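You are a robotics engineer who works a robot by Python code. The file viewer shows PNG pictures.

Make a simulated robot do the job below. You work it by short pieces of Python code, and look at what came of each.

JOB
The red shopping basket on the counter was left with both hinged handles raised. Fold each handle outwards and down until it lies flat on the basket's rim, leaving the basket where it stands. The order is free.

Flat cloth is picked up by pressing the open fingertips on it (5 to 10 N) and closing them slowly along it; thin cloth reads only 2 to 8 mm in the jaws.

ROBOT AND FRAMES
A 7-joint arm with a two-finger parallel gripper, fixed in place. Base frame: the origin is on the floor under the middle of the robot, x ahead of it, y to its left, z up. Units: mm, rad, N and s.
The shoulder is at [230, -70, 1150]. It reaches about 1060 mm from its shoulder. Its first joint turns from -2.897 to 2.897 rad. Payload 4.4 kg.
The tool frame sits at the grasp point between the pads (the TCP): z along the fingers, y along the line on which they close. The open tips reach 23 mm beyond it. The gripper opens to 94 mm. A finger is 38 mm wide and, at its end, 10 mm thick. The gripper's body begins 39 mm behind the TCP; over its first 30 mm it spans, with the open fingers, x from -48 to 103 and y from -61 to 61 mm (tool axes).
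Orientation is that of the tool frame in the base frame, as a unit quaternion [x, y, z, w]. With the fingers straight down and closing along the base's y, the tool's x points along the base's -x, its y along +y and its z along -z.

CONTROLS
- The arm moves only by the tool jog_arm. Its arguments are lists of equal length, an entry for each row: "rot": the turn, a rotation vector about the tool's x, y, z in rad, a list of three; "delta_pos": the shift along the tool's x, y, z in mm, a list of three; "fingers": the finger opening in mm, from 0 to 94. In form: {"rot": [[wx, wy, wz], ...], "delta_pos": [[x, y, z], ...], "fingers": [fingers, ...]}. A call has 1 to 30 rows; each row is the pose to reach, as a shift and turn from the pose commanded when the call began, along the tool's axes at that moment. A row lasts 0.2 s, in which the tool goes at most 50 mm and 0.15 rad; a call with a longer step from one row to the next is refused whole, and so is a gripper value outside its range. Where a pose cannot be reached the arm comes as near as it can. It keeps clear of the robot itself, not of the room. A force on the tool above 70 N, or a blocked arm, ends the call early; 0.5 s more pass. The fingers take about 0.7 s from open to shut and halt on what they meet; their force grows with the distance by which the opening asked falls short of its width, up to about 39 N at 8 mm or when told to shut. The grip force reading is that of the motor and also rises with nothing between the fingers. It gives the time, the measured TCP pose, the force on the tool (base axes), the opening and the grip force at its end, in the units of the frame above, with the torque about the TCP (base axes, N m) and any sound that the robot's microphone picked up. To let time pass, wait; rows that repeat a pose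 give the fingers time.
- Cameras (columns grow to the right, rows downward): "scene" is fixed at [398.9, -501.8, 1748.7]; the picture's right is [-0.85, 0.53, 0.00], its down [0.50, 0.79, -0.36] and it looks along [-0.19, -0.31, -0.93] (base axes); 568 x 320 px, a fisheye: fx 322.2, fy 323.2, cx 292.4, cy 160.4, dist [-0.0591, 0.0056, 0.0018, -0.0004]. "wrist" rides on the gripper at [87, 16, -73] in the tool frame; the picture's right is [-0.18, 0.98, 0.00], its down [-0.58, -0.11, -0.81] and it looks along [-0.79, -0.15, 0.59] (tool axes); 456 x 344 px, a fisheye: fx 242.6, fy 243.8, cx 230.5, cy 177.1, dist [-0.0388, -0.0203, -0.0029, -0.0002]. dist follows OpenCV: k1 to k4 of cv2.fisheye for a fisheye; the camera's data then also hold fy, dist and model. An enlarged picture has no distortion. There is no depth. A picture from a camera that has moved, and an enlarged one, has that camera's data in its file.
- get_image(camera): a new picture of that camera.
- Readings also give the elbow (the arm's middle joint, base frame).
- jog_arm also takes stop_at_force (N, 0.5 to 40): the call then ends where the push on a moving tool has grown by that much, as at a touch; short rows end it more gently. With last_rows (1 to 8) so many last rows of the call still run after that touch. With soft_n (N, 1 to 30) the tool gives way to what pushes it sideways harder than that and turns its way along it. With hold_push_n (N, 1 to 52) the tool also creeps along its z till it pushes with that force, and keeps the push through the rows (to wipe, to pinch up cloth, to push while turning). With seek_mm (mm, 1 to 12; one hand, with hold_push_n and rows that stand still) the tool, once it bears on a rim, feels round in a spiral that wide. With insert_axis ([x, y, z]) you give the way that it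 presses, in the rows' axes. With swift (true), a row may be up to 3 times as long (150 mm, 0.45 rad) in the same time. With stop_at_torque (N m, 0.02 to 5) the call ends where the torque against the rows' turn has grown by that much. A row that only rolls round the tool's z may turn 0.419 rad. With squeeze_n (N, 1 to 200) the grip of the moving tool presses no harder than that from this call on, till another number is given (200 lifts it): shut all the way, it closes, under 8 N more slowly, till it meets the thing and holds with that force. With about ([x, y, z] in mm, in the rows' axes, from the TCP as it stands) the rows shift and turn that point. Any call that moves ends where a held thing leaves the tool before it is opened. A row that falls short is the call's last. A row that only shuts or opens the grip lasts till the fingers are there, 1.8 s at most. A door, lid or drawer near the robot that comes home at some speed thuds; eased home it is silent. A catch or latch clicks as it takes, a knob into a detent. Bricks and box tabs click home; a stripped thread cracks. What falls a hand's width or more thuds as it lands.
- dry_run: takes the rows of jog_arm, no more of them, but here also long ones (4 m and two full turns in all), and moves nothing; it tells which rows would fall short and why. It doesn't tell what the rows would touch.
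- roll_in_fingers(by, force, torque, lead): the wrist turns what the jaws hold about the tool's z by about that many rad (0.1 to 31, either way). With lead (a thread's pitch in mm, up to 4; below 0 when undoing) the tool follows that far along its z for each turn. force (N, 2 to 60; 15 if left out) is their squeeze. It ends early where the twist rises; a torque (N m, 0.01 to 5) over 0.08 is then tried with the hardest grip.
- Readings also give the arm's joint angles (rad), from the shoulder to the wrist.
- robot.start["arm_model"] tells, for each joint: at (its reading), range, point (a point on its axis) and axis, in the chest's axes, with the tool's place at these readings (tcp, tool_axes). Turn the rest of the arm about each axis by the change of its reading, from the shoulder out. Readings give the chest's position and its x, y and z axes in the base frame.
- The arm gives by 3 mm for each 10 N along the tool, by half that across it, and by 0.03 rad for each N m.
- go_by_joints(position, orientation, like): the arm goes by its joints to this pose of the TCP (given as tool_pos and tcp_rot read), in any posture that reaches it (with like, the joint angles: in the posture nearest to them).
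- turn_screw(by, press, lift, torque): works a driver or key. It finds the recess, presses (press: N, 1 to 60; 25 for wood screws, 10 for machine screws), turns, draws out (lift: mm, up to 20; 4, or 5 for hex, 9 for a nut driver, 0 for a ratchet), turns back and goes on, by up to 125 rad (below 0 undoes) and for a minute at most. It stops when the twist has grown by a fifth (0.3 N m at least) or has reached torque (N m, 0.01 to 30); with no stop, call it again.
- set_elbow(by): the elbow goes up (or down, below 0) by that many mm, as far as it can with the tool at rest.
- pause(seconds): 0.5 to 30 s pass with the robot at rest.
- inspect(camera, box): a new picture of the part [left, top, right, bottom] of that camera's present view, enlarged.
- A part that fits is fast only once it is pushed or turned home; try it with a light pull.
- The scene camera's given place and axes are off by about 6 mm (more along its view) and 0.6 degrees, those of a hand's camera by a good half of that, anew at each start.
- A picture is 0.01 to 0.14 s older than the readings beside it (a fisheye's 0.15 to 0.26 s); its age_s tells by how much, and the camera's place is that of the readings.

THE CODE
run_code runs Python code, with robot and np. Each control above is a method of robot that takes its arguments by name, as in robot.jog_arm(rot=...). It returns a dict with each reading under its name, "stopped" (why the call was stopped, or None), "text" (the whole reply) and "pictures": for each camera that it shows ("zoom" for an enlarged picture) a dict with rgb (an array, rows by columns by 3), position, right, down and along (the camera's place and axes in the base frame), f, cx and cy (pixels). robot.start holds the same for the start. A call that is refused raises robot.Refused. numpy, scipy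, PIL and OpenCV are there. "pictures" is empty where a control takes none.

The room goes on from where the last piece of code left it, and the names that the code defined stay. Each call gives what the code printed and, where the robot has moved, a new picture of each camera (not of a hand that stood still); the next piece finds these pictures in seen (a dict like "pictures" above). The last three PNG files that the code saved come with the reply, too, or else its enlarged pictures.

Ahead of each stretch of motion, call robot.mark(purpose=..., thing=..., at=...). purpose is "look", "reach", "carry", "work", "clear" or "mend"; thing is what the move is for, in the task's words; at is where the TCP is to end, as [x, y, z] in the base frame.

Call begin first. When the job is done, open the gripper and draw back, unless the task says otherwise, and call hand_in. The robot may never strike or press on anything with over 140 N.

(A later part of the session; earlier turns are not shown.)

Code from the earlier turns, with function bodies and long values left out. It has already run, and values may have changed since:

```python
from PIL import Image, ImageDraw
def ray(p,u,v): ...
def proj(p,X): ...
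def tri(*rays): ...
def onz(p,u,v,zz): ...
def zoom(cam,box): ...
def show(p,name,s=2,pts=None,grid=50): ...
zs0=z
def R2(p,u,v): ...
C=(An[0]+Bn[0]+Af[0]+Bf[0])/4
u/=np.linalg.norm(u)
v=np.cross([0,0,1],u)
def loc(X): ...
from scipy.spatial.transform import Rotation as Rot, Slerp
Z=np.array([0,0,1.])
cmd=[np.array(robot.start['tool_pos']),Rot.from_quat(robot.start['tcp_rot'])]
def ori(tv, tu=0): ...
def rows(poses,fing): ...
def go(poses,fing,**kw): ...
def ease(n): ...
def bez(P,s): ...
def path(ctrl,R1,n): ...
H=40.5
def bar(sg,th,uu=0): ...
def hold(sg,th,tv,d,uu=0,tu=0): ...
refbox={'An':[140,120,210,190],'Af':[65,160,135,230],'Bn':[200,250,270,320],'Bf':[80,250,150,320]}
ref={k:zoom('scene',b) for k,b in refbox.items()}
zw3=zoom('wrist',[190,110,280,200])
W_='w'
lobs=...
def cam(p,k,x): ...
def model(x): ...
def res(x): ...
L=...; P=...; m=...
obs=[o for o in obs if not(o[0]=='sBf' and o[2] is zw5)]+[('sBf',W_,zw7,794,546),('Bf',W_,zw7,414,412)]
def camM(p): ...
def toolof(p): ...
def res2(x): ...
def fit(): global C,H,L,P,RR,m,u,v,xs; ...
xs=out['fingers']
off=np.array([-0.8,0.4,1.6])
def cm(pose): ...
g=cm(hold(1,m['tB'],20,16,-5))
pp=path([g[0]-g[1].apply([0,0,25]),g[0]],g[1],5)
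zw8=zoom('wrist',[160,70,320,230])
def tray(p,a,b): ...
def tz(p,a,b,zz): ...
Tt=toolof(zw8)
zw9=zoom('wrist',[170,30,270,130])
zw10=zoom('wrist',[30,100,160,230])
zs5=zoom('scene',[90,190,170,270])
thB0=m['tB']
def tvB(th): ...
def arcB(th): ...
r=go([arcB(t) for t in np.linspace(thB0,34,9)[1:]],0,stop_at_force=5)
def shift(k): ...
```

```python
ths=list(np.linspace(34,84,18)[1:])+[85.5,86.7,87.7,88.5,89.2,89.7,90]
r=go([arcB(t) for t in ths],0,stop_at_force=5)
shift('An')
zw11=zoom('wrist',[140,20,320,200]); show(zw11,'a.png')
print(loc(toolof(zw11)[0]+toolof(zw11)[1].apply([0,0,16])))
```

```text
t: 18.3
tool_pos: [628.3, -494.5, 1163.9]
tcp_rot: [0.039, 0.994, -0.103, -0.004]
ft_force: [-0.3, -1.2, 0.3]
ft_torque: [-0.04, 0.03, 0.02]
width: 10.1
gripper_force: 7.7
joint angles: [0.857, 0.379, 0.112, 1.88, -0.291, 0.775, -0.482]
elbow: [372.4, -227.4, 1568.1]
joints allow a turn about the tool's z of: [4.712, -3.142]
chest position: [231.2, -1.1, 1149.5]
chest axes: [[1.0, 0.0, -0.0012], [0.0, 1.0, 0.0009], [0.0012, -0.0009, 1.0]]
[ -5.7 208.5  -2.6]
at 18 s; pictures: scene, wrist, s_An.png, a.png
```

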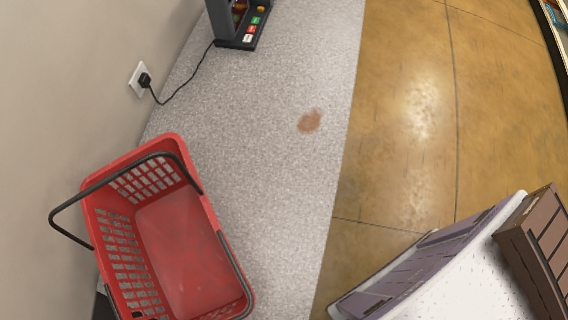

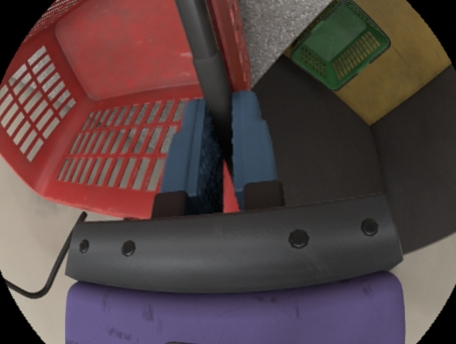

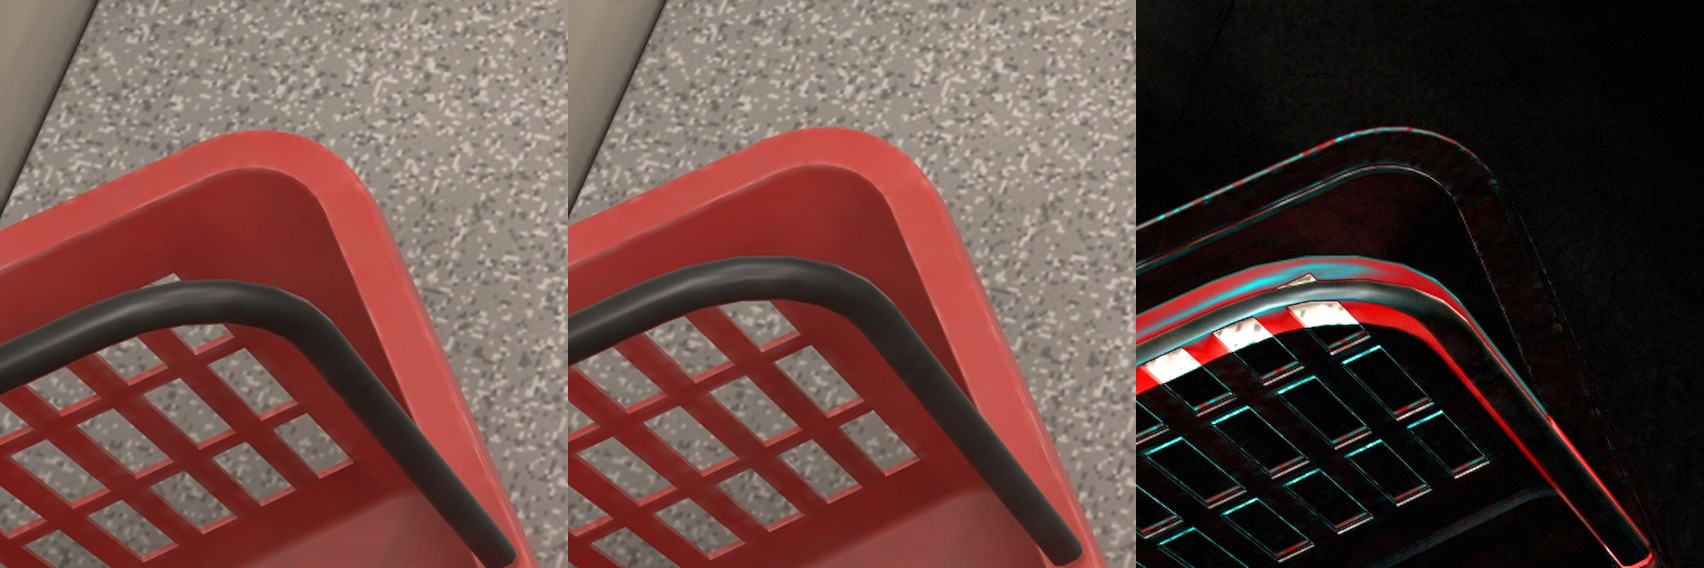

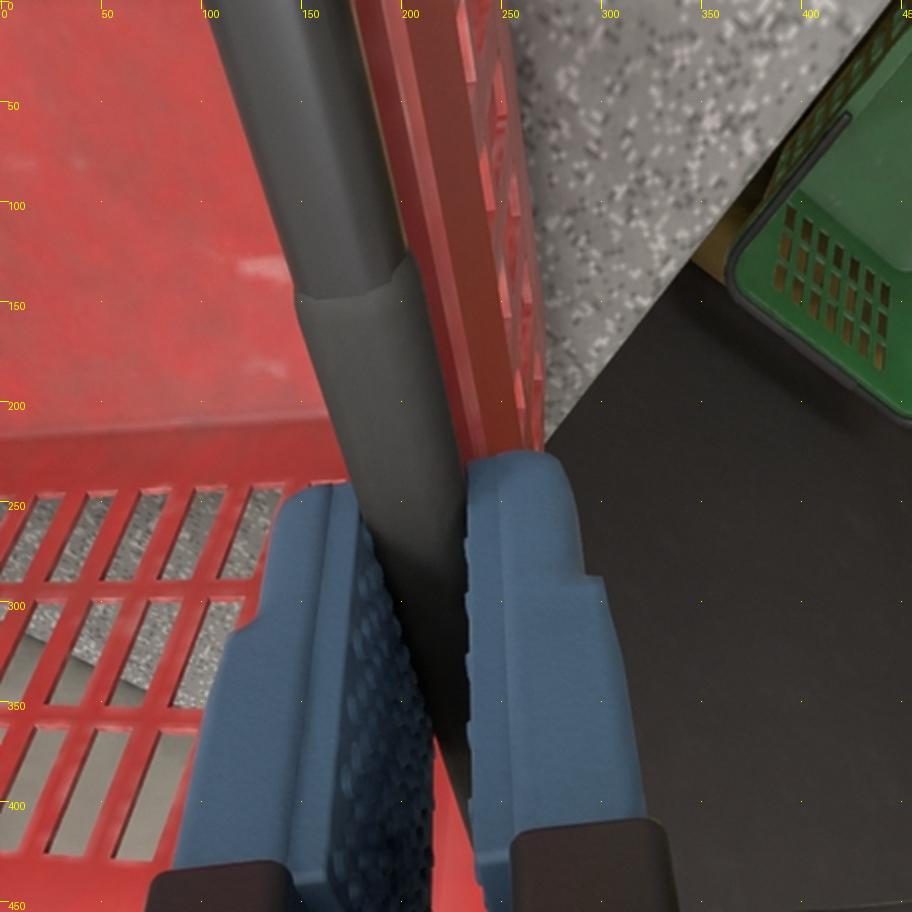

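```python
def hpts(sg,th):
    t=np.radians(th); d=sg*np.sin(t)*v+np.cos(t)*Z
    return [C+s*m['W']*u+sg*H*v+k*d for s in(-1,1) for k in(0,40,80,120)]+[bar(sg,th,x) for x in(-100,-75,-47.7,0,47.7,75,100)]
zs6=zoom('scene',[170,220,270,320]); show(cam(zs6,'s',xs),'a.png',pts=hpts(1,90))
zw12=zoom('wrist',[50,150,170,240]); show(cam(zw12,'w',xs),'b.png',pts=hpts(1,90)+[P['Af'],P['hA']])
zs7=zoom('scene',refbox['Af']); show(cam(zs7,'s',xs),'c.png',pts=hpts(-1,12)+hpts(-1,10))
for zz in (20,23,26): print(zz,tz(zw11,420,130,zz),tz(zw11,455,130,zz))
Tt=toolof(zw11); print('rim outer edge pred',Tt[1].inv().apply(L['Bo'][0]-Tt[0]))
print(tz(zw11,357,282,16),tz(zw11,357,282,13),tz(zw9,362,294,16))
```

```text
20 [51.1  7.8 20. ] [50.5 10.5 20. ]
23 [50.1  7.5 23. ] [49.6 10.3 23. ]
26 [49.1  7.2 26. ] [48.6 10.1 26. ]
rim outer edge pred [-5.7  7.  19.1]
[42.5  0.5 16. ] [43.8  1.  13. ] [42.9  0.5 16. ]
at 18 s; pictures: a.png, b.png, c.png
```

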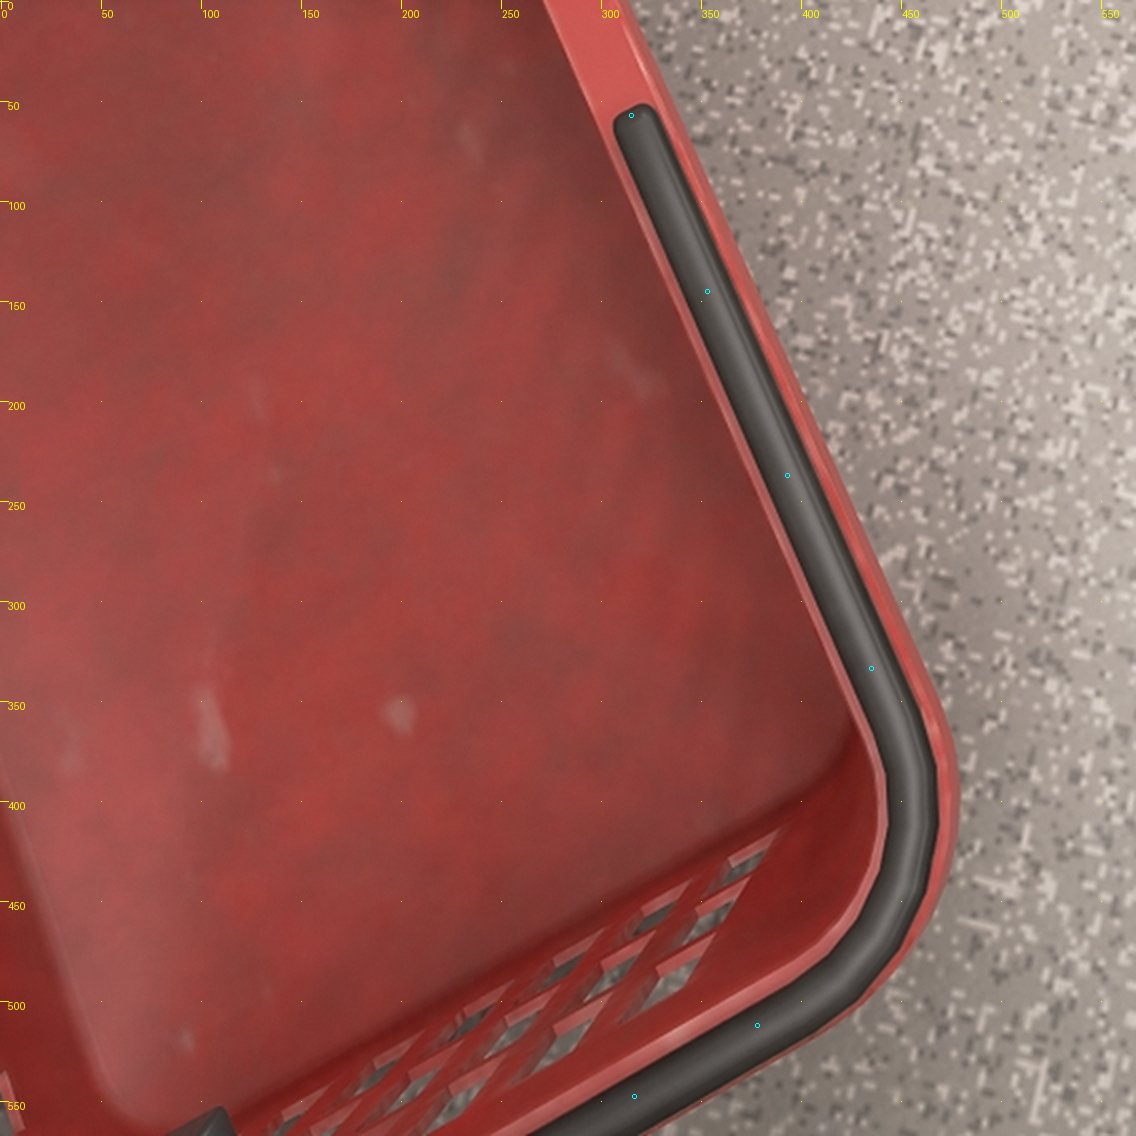

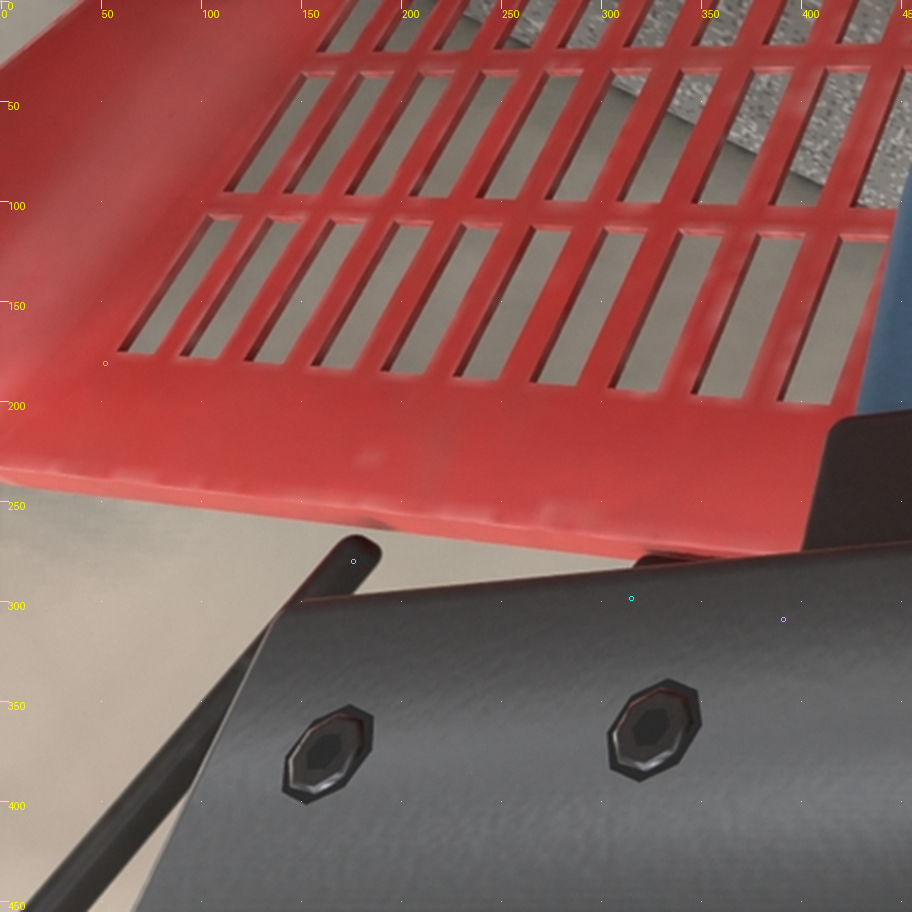

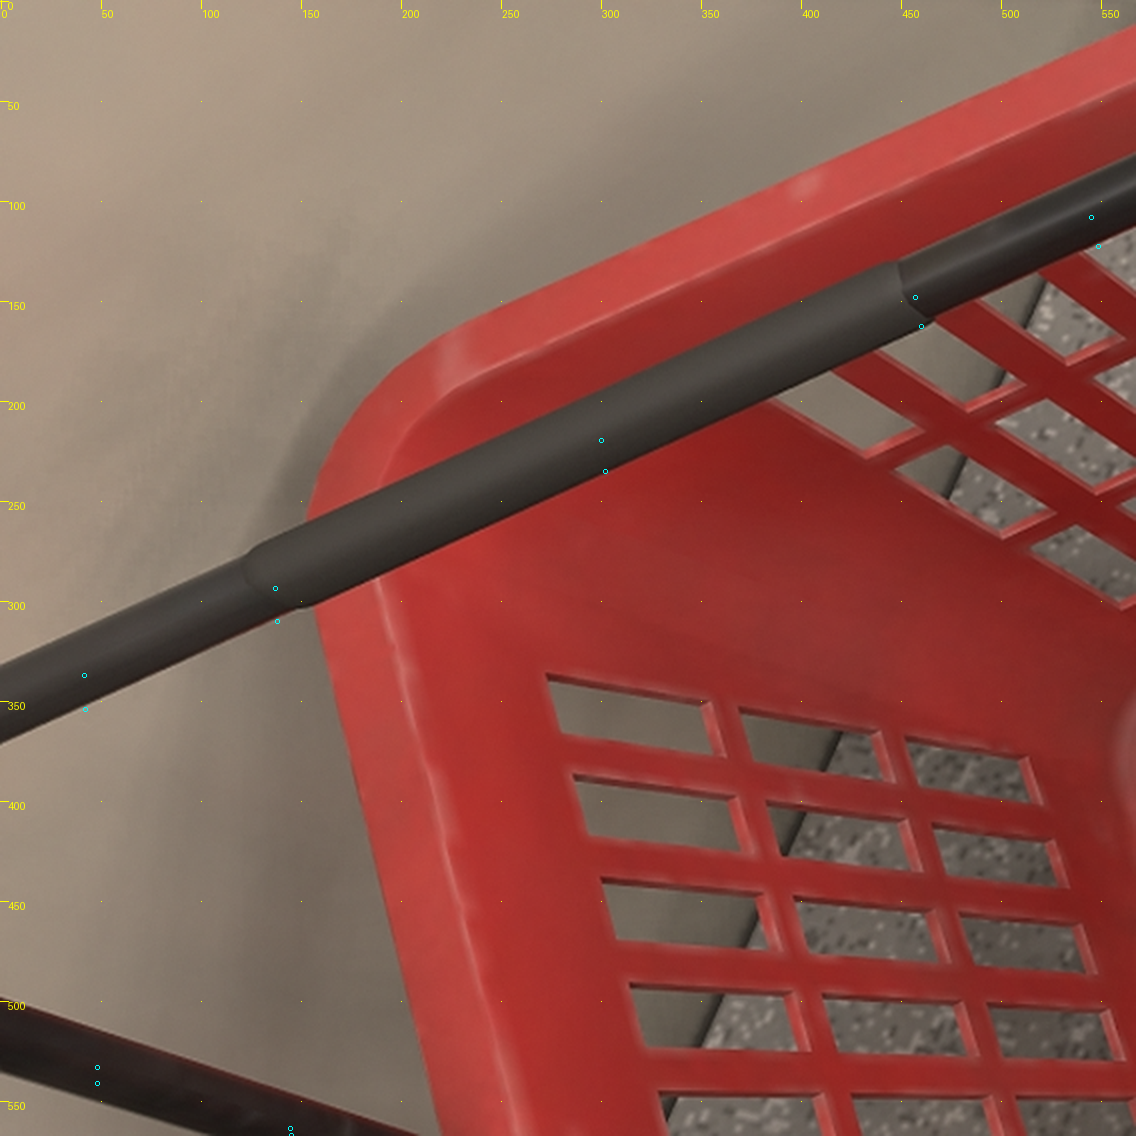

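```python
obs+=[('hA',W_,zw10,483,522),('Af',W_,zw10,808,513),('hA',W_,zw12,121,352),('Af',W_,zw12,360,556),('sBn',W_,zw9,362,294)]
lobs+=[('Fo',W_,zw12,100,494),('Fo',W_,zw12,600,554)]
fit()
Tt=toolof(zw11); print('held bar',loc(Tt[0]+Tt[1].apply([0,0,16.5])), 'meas-cmd',np.array(r['tool_pos'])-cmd[0],Tt[0]-cmd[0])
Tg=toolof(zw8); print('B bar in tool at grasp',Tg[1].inv().apply(P['sBn']-Tg[0]))
thA0=13.6; UA=-25
def tvA(th): return -48+24*(th-thA0)/(90-thA0)
def arcA(th): return cm(hold(-1,th,tvA(th),16,UA))
gA=arcA(thA0)
ctrl=[cmd[0]-cmd[1].apply([0,0,110]),gA[0]-gA[1].apply([0,0,150]),gA[0]-gA[1].apply([0,0,70]),gA[0]]
pp=path(ctrl,gA[1],18)
# finish the turn before the last approach
sl=Slerp([0,1],Rot.concatenate([cmd[1],gA[1]])); ee=np.r_[0,ease(13),np.ones(4)]
pp=[(p,sl(min(e,1))) for (p,_),e in zip(pp,ee)]
for p,R in pp: print(loc(p),R.inv().apply(bar(-1,thA0,UA)-p))
print(robot.dry_run(**rows(pp+[arcA(t) for t in(25,40,55,70,80,90)],36))['text'])
```

```text
36.85444794747698 {'cx': (622.0, 1.5), 'cy': (-706.2, 0.8), 'hz': (1146.7, 1.6), 'yaw': (-4.1, 0.1), 'W': (144.8, 0.4), 'H': (41.3, 0.3), 'R': (167.1, 0.7), 'tA': (9.6, 0.3), 'tB': (10.4, 0.2), 'S': (47.8, 0.3), 'hu': (132.6, 0.8), 'hv': (152.0, 0.5), 'hh': (-43.3, 1.0), 'spu': (7.5, 1.4), 'spv': (103.6, 0.7), 'spz': (-235.3, 5.5), 'rz': (-7.4, 0.5), 'Li': (202.3, 0.6), 'Lo': (215.6, 0.6), 'Wi': (137.1, 0.4), 'Wo': (151.0, 0.5), 'xt': (18.7, 0.4), 'fo': (0.7, 0.7)}
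[-3.49, 2.06, -0.05, -0.06, -0.5, -0.13, 1.0, -0.17, 11.94, 0.01, 0.09, -0.05]
held bar [ -7.  209.7   0.7] meas-cmd [-3.2  0.5 -0.6] [-1.4  1.8 -1. ]
B bar in tool at grasp [41.1 -0.6 18. ]
[ -5.5 211.9  20.8] [  18.5 -315.6  -77.7]
[ -5.6 212.9  29.8] [  18.5 -315.3  -65.8]
[ -5.8 212.5  44.6] [  18.2 -313.   -43. ]
[ -6.5 208.4  64.3] [  17.6 -305.   -11.9]
[ -7.6 199.3  87.3] [  16.6 -288.8   24. ]
[ -9.2 184.7 111.9] [  15.2 -263.4   60.1]
[-11.2 165.  136.8] [  13.4 -229.2   92. ]
[-13.4 140.9 160.3] [  11.3 -188.6  116.2]
[-15.7 113.1 181.3] [   9.1 -144.7  130.1]
[-18.1  82.6 198.2] [   6.8 -101.5  132.7]
[-20.2  50.8 209.4] [  4.7 -63.  124.5]
[-22.   19.4 213.3] [  3.  -33.  107.3]
[-23.2  -8.9 209.5] [  1.8 -13.7  84.6]
[-23.9 -31.8 200.1] [ 1.1 -4.7 61.5]
[-24.1 -48.5 189. ] [ 0.9 -1.7 41.6]
[-24.2 -60.  179.6] [ 0.8 -1.  26.8]
[-24.2 -66.8 173.6] [ 0.8 -1.  17.7]
[-24.2 -69.  171.5] [ 0.8 -1.  14.7]
every row is in reach
at 18 s; pictures: scene, wrist
```

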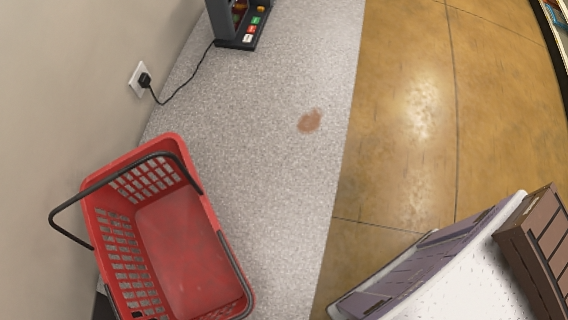

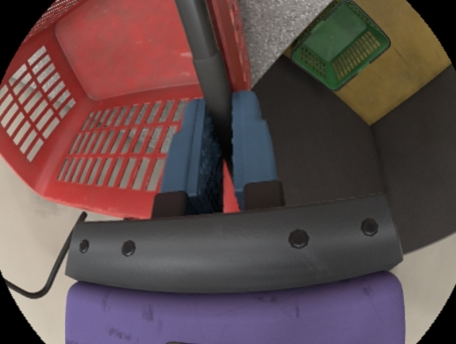

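```python
off=np.array([-1,0.5,0.3])
robot.mark(purpose='clear',thing='near handle of the red shopping basket',at=cmd[0].tolist())
r=go([tuple(cmd)],24)
gA=arcA(thA0)
ctrl=[cmd[0]-cmd[1].apply([0,0,90]),gA[0]-gA[1].apply([0,0,150]),gA[0]-gA[1].apply([0,0,70]),gA[0]]
pp=path(ctrl,gA[1],16)
sl=Slerp([0,1],Rot.concatenate([cmd[1],gA[1]])); ee=np.r_[ease(13),np.ones(3)]
pp=[(p,sl(min(e,1))) for (p,_),e in zip(pp,ee)]
robot.mark(purpose='reach',thing='far handle of the red shopping basket',at=gA[0].tolist())
r=go(pp,[24,28,32,36]+[36]*12)
zw13=zoom('wrist',[150,20,320,190]); show(cam(zw13,'w',xs),'a.png',pts=hpts(-1,thA0))
zs8=zoom('scene',[170,220,270,320]); Image.fromarray(np.hstack([zs6['rgb'],zs8['rgb'],np.clip(3*np.abs(zs8['rgb'].astype(int)-zs6['rgb']),0,255)]).astype(np.uint8)).save('b.png')
zs9=zoom('scene',refbox['An']); show(cam(zs9,'s',xs),'c.png',pts=hpts(-1,thA0))
```

```text
t: 18.9
tool_pos: [630.4, -493.7, 1165.2]
tcp_rot: [0.038, 0.994, -0.103, -0.005]
ft_force: [0.1, 0.6, -0.5]
mean force: [-0.15, -0.8, -0.37]
ft_torque: [0.0, 0.02, 0.0]
width: 24.1
gripper_force: 0.1
joint angles: [0.855, 0.377, 0.112, 1.88, -0.291, 0.777, -0.48]
elbow: [371.8, -225.9, 1568.3]
joints allow a turn about the tool's z of: [4.712, -3.142]
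chest position: [231.2, -1.0, 1149.5]
chest axes: [[1.0, 0.0, -0.0012], [0.0, 1.0, 0.0009], [0.0012, -0.0009, 1.0]]
t: 22.4
tool_pos: [591.0, -774.4, 1319.0]
tcp_rot: [0.033, 0.912, -0.408, -0.015]
ft_force: [-0.8, 0.1, 0.1]
ft_torque: [-0.03, 0.03, 0.0]
width: 36.1
gripper_force: 0.0
joint angles: [0.932, 0.539, -0.101, 1.353, -0.712, 0.658, -0.489]
elbow: [389.0, -294.0, 1530.4]
joints allow a turn about the tool's z of: [4.538, -2.618]
chest position: [231.2, -1.4, 1149.5]
chest axes: [[1.0, 0.0, -0.0012], [0.0, 1.0, 0.0012], [0.0012, -0.0012, 1.0]]
at 22 s; pictures: scene, wrist, a.png, b.png, c.png
```

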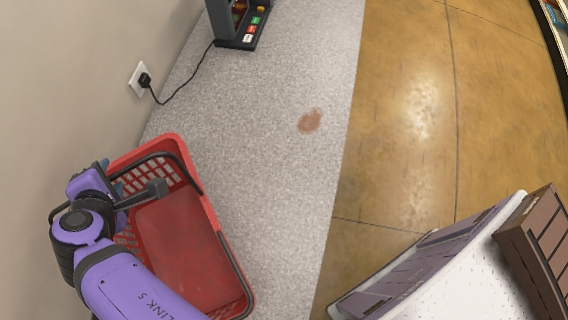

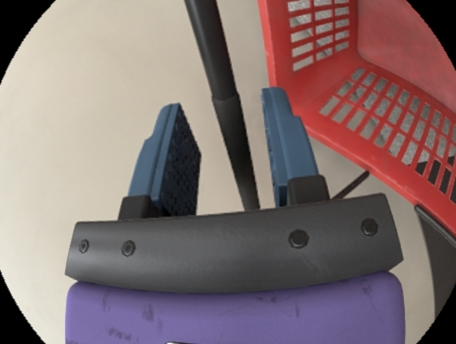

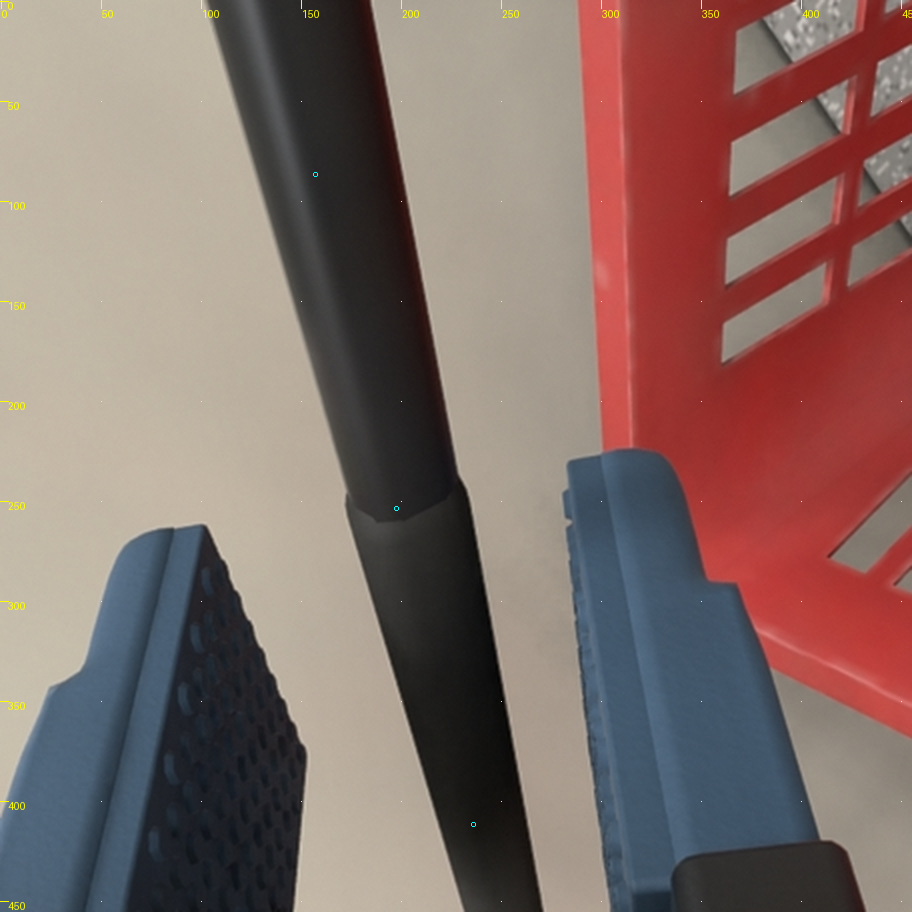

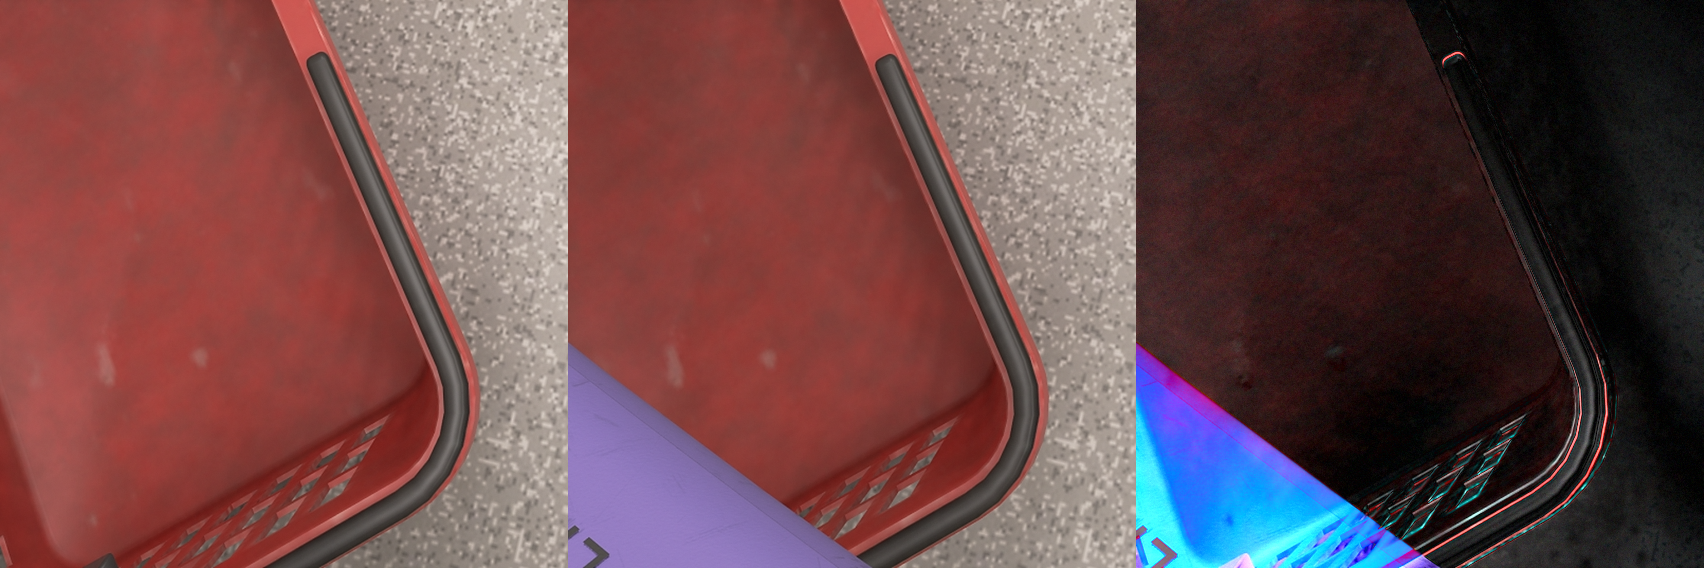

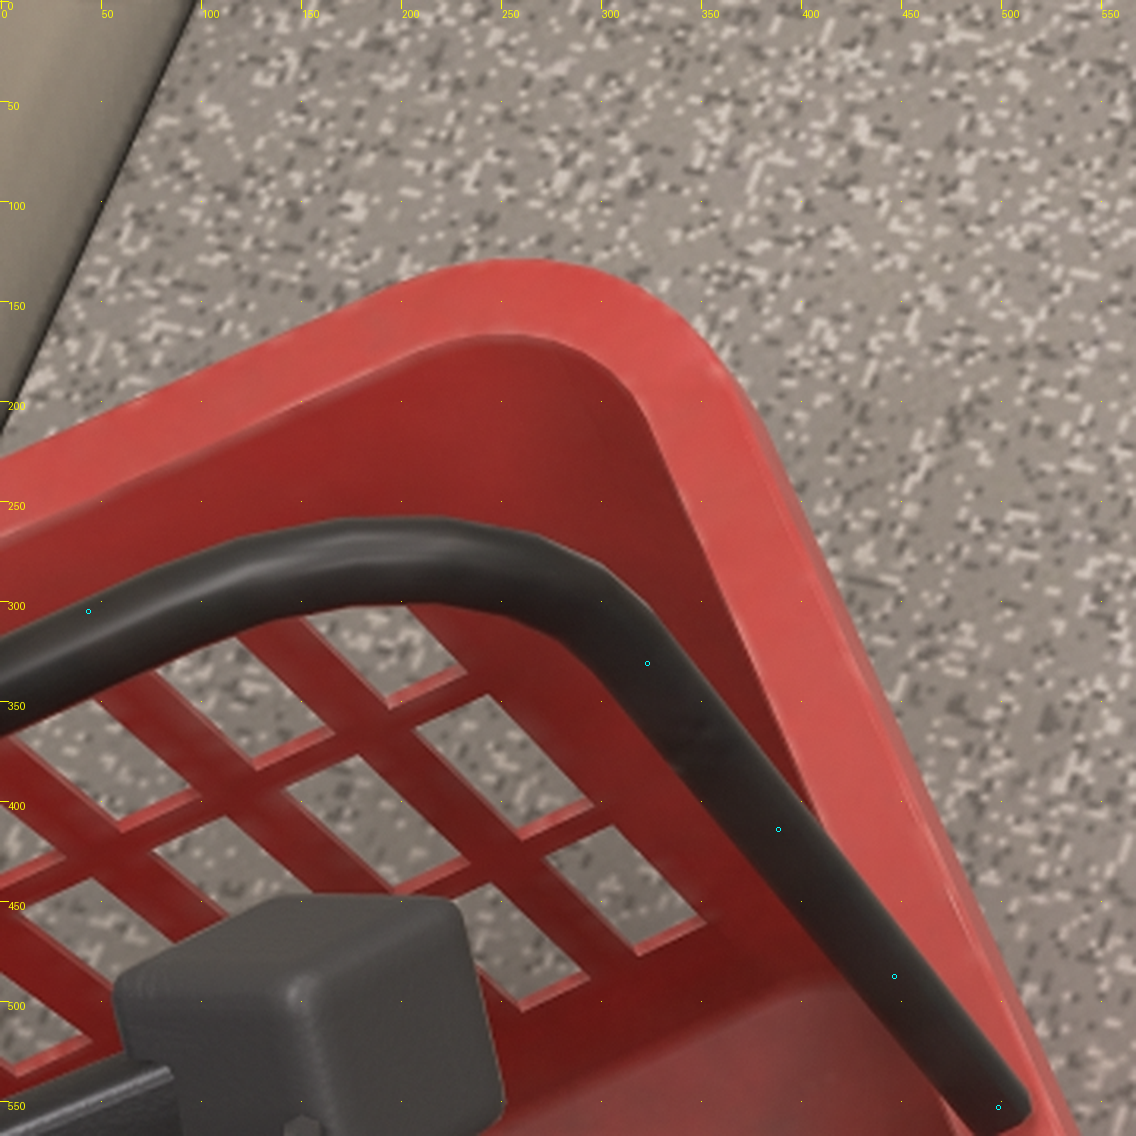

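```python
def bar_in_tool(p,l,r_):
    a=tz(p,*l,16);b=tz(p,*r_,16); return (a[1]+b[1])/2,b[1]-a[1]
print('B',bar_in_tool(zw9,(268,335),(469,305)),bar_in_tool(zw11,(298,315),(419,275)),'A',bar_in_tool(zw13,(348,520),(468,495)))
Ta=toolof(zw13)
for t in(11.5,12,12.5): print(t,Ta[1].inv().apply(bar(-1,t,-47.8)-Ta[0]))
print(tz(zw13,406,496,12))
thA0=12.0
def arcA(th): return cm(hold(-1,th,tvA(th),17,UA))
gA=arcA(thA0); print(cmd[1].inv().apply(gA[0]-cmd[0]))
robot.mark(purpose='reach',thing='far handle of the red shopping basket',at=gA[0].tolist())
r=go([gA,gA],[24,0],squeeze_n=8)
zw14=zoom('wrist',[170,50,280,160]); show(cam(zw14,'w',xs),'a.png',pts=hpts(-1,thA0))
```

```text
B (np.float64(-0.15400675509268513), np.float64(9.523302159331452)) (np.float64(-0.3421106871049133), np.float64(10.876536469590793)) A (np.float64(2.750516930602159), np.float64(11.55441977053424))
11.5 [23.4  5.1  8.3]
12 [23.4  4.3  9.6]
12.5 [23.4  3.6 10.8]
[25.5  3.5 12. ]
[ 0.   2.3 -5.1]
t: 24.5
tool_pos: [591.1, -770.1, 1321.8]
tcp_rot: [0.032, 0.914, -0.405, -0.016]
ft_force: [-0.8, 0.5, 1.1]
ft_torque: [0.04, -0.06, -0.04]
width: 10.3
gripper_force: 8.3
joint angles: [0.929, 0.531, -0.101, 1.363, -0.71, 0.665, -0.489]
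elbow: [389.2, -289.0, 1531.9]
joints allow a turn about the tool's z of: [4.538, -2.618]
chest position: [231.2, -1.3, 1149.5]
chest axes: [[1.0, 0.0, -0.0012], [0.0, 1.0, 0.0012], [0.0012, -0.0012, 1.0]]
at 25 s; pictures: scene, wrist, a.png
```

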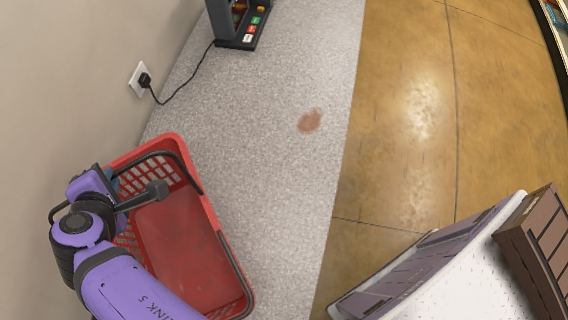

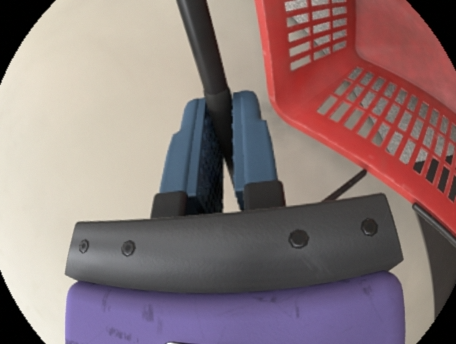

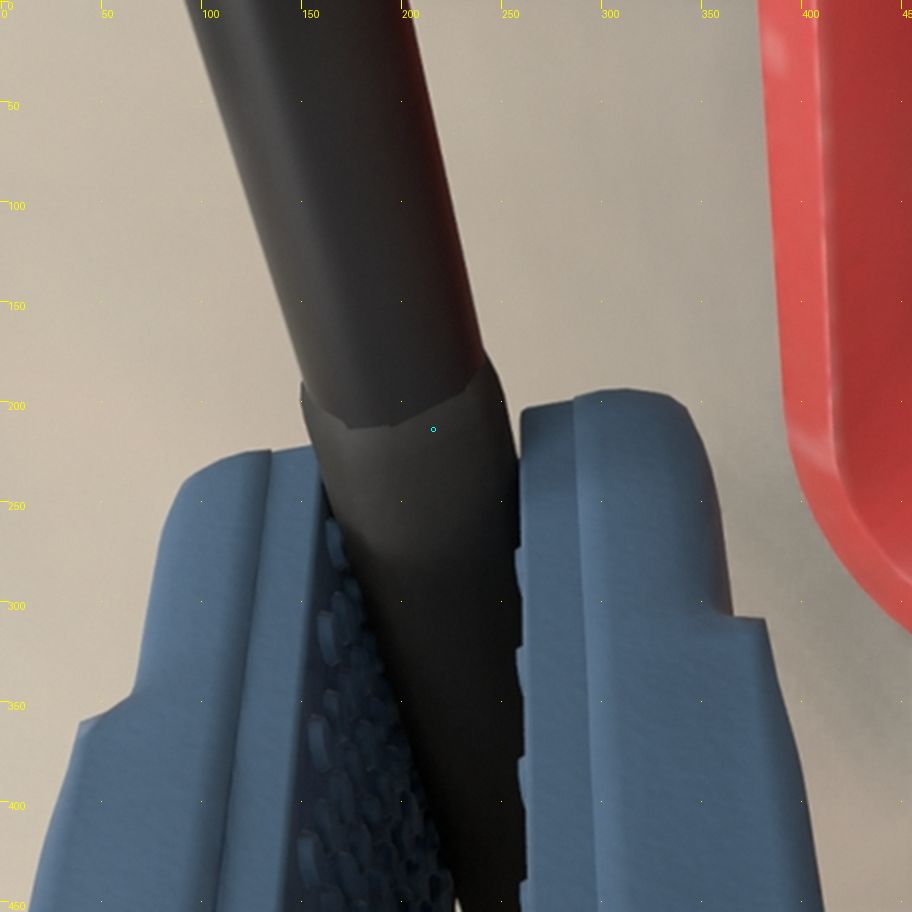

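```python
robot.mark(purpose='work',thing='far handle of the red shopping basket',at=arcA(90)[0].tolist())
ths=list(np.linspace(thA0,84,24)[1:])+[85.5,86.7,87.7,88.5,89.1,89.6,90]
r=go([arcA(t) for t in ths],0,stop_at_force=5)
shift('An')
zw15=zoom('wrist',[140,20,320,200]); show(zw15,'a.png')
print(loc(toolof(zw15)[0]+toolof(zw15)[1].apply([0,0,16])))
```

```text
t: 28.2
tool_pos: [586.1, -832.2, 1295.2]
tcp_rot: [0.035, 0.937, -0.347, -0.013]
ft_force: [0.1, 0.6, -0.4]
ft_torque: [-0.02, 0.06, -0.02]
width: 10.3
gripper_force: 7.4
joint angles: [1.065, 0.686, 0.014, 1.11, -0.541, 0.801, -0.707]
elbow: [387.6, -356.0, 1483.5]
joints allow a turn about the tool's z of: [4.363, -2.443]
chest position: [231.1, -1.6, 1149.5]
chest axes: [[1.0, 0.0, -0.0012], [0.0, 1.0, 0.0014], [0.0012, -0.0014, 1.0]]
stopped in row 9: the force on the tool changed by as much as was asked; the commanded pose now lies on the row's line, as far along as the tool got
[ -27.9 -138.8  137.4]
at 28 s; pictures: scene, wrist, s_An.png, a.png
```

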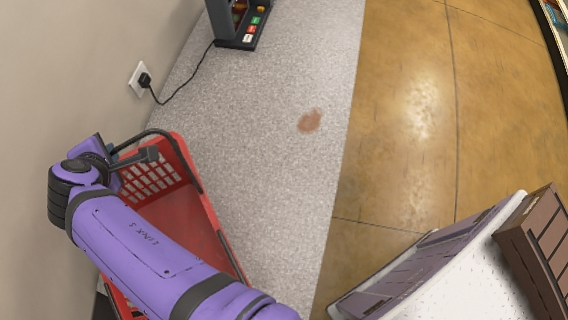

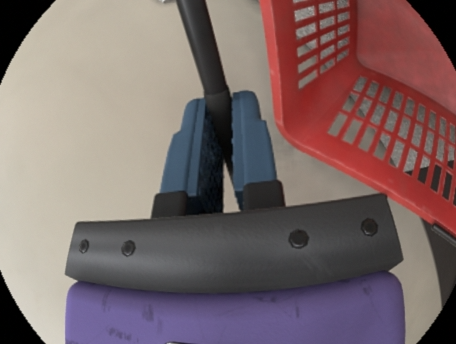

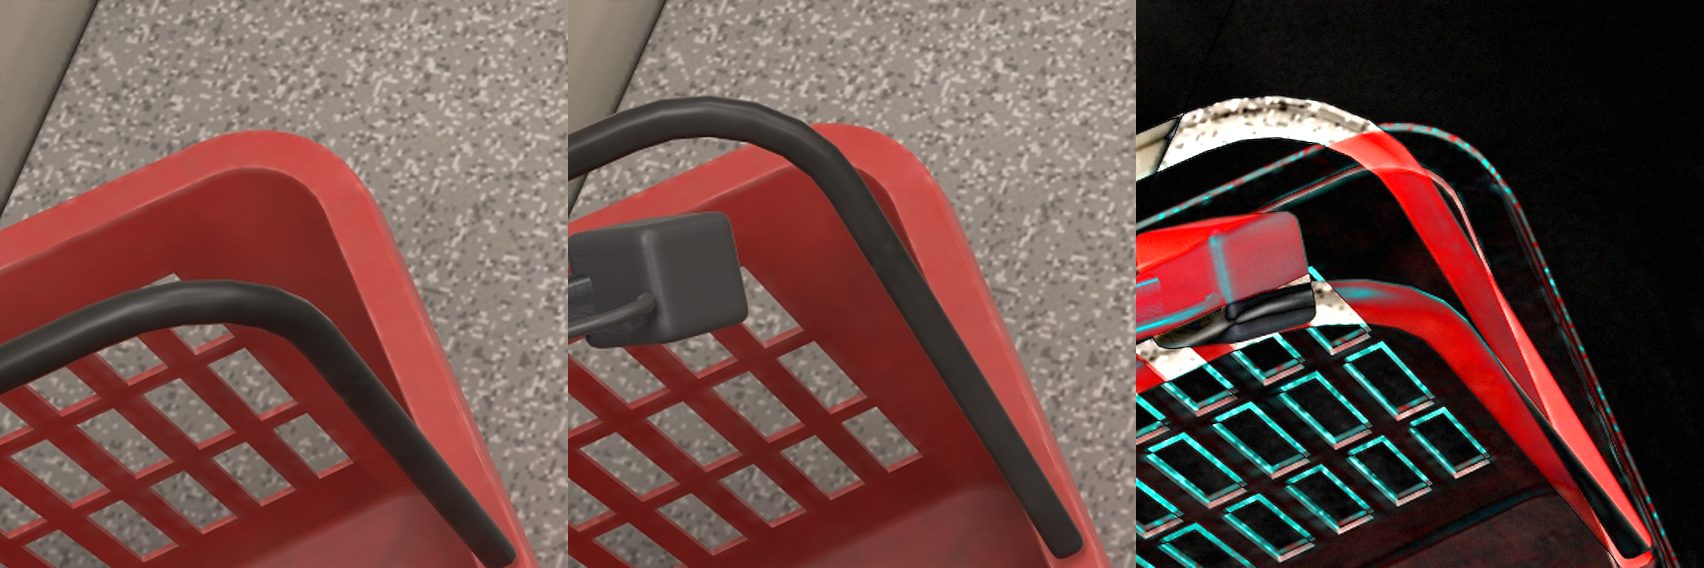

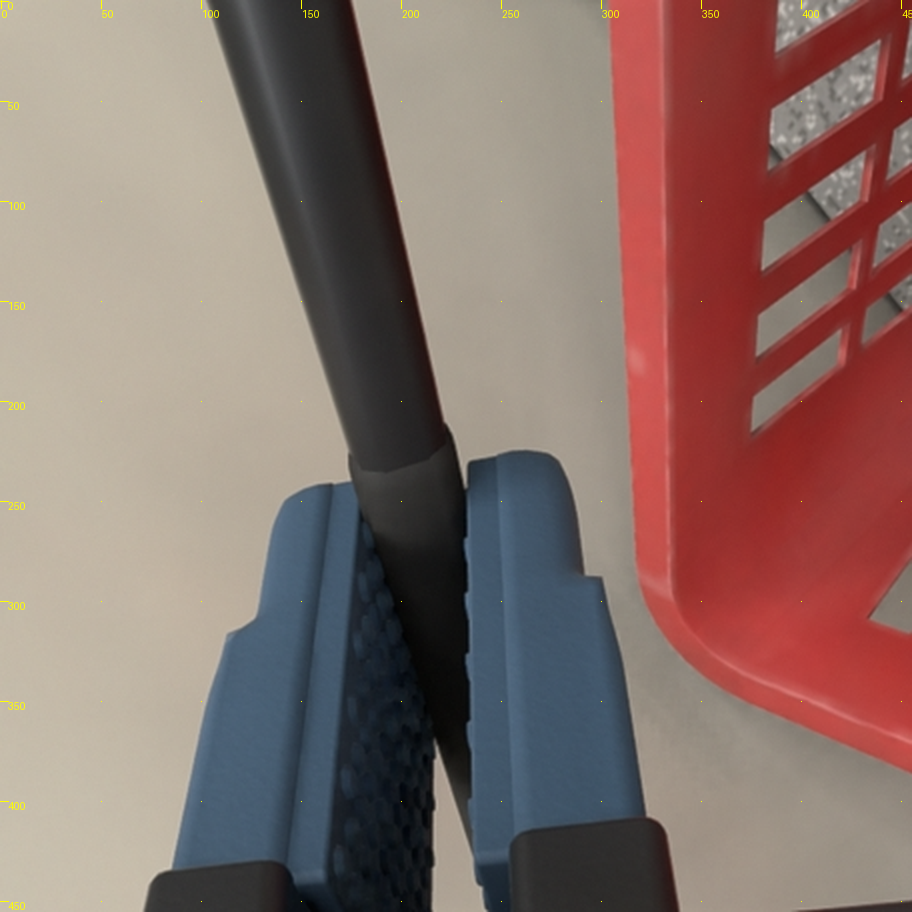

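```python
cc=tri(R2(cam(ref['Bf'],'s',xs),377,606),R2(cam(zw3,'w',xs),193,642)); print('counter corner',cc)
zc=cc[0][2]; cs=cam(zs0,'s',xs)
w1=onz(cs,810/2,0,zc); w2=onz(cs,480/2,755/2,zc); dw=(w2-w1)/np.linalg.norm(w2-w1); nw=np.cross(Z,dw); print(w1,w2,nw*100)
wd=lambda X:(np.array(X)-w2)@nw
print('socket',wd(tri(ray(cam(robot.start['pictures']['scene'],'s',xs),140,78),ray(cam(robot.start['pictures']['wrist'],'w',xs),61.5,147))[0]))
print('rim corner',wd(C+(151-38)*u-(215.6-38)*v)-38)
for t in(35,60,90):
    p,R=arcA(t); print(t,min(wd(p+R.apply([x,y,z])) for x in(-50,103) for y in(-65,65) for z in(-39,-100)), wd(p+R.apply([0,0,-177]))-55)
print('radius',np.hypot(138.8-H,137.4),np.degrees(np.arctan2(138.8-H,137.4)))
print('at grasp',loc(toolof(zw14)[0]+toolof(zw14)[1].apply([0,0,16])))
zs10=zoom('scene',[30,100,170,240]); show(zs10,'a.png')
shift('Bf')
```

```text
counter corner (array([ 957.5, -741.4,  907.9]), [0.04075322056690773, 0.040753220567263125])
[  362.9 -1358.2   907.9] [ 956.2 -738.7  907.9] [-72.2  69.2   0. ]
socket 17.048165380775128
rim corner 25.48243507550079
35 148.03110681367352 220.59403210382857
60 109.64106553249366 176.1292772230002
90 87.09441705144457 144.33247169381343
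radius 168.4787172550971 35.35987494630079
at grasp [-25.  -76.2 164.7]
at 28 s; pictures: a.png, s_Bf.png
```

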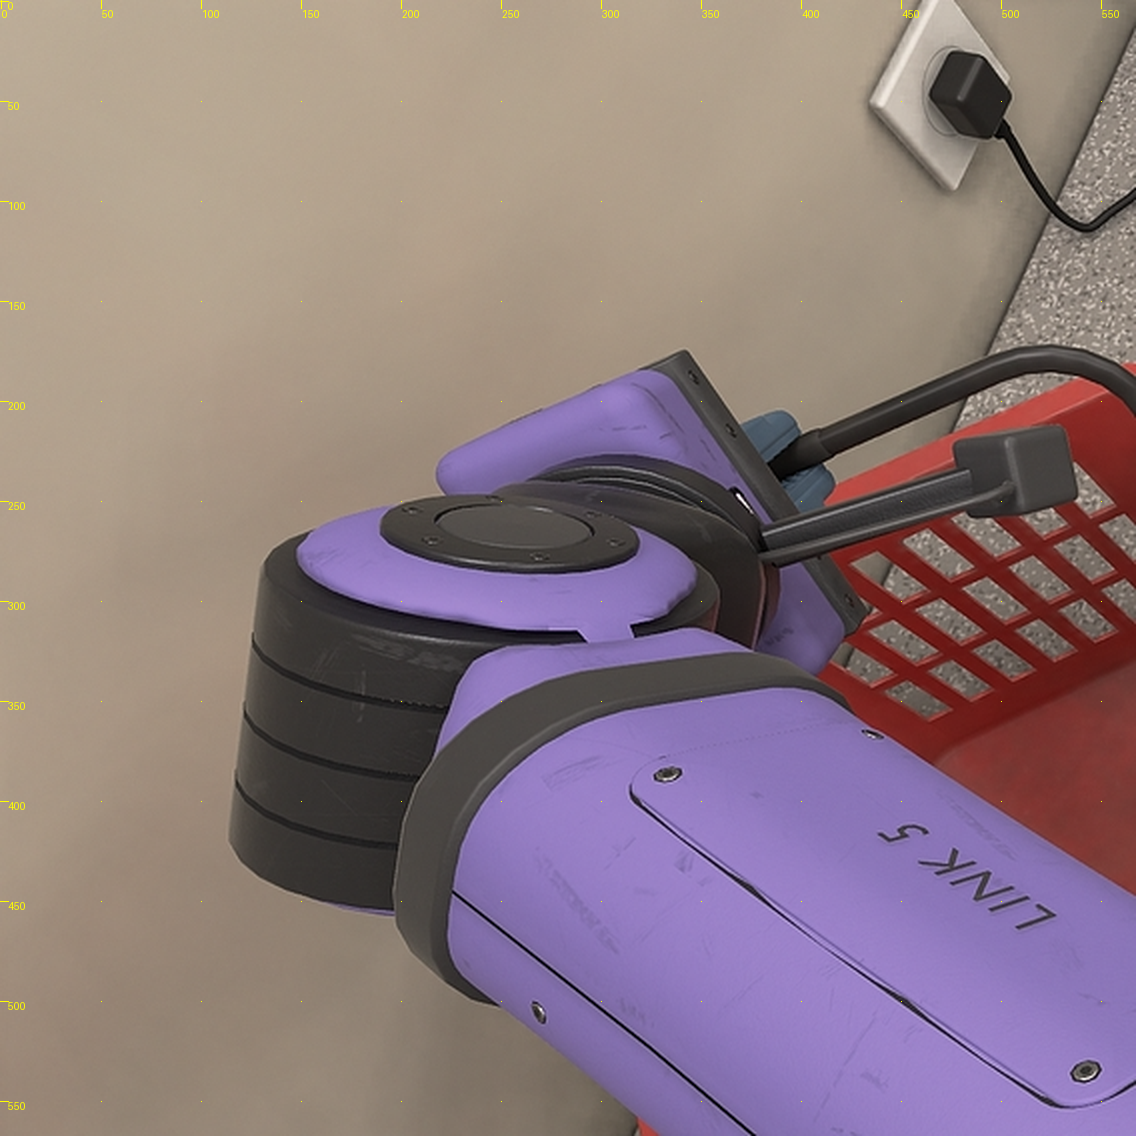

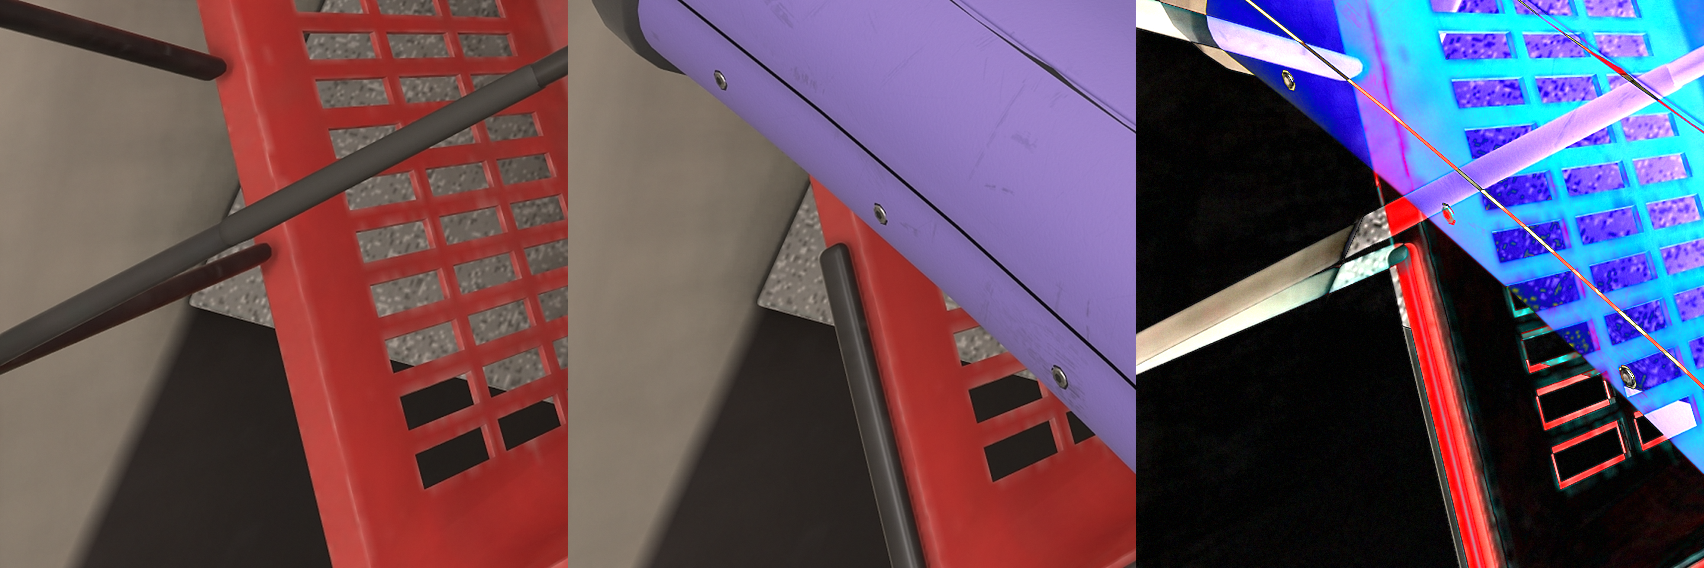

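```python
pm=(np.array(r['tool_pos'])+toolof(zw15)[0])/2
tt=np.linspace(30,42,241); t1=tt[np.argmin([np.linalg.norm(arcA(t)[0]-pm) for t in tt])]; print(t1,pm-arcA(t1)[0])
cmd[:]=arcA(t1)
def arcA2(t):
    p,R=arcA(t); return (p-1.0*v*min(1,(t-t1)/30),R)
ths=list(np.linspace(t1,84,17)[1:])+[85.5,86.7,87.7,88.5,89.0,89.4]
r=go([arcA2(t) for t in ths],0,stop_at_force=9)
shift('An')
zw16=zoom('wrist',[140,20,320,200]); show(zw16,'a.png')
print(loc(toolof(zw16)[0]+toolof(zw16)[1].apply([0,0,16])))
```

```text
35.6 [-3.4 -0.2  0.6]
t: 35.5
tool_pos: [582.6, -904.7, 1165.1]
tcp_rot: [0.035, 0.978, -0.207, -0.006]
ft_force: [1.5, -0.9, 4.0]
ft_torque: [0.03, 0.03, -0.01]
width: 10.0
gripper_force: 7.9
joint angles: [1.178, 1.052, 0.141, 0.661, -0.365, 1.084, -0.944]
elbow: [396.5, -462.5, 1347.1]
joints allow a turn about the tool's z of: [4.189, -2.094]
chest position: [231.1, -1.7, 1149.6]
chest axes: [[1.0, 0.0, -0.0011], [0.0, 1.0, 0.0015], [0.0011, -0.0015, 1.0]]
[ -25.4 -207.     4.8]
at 35 s; pictures: scene, wrist, s_An.png, a.png
```

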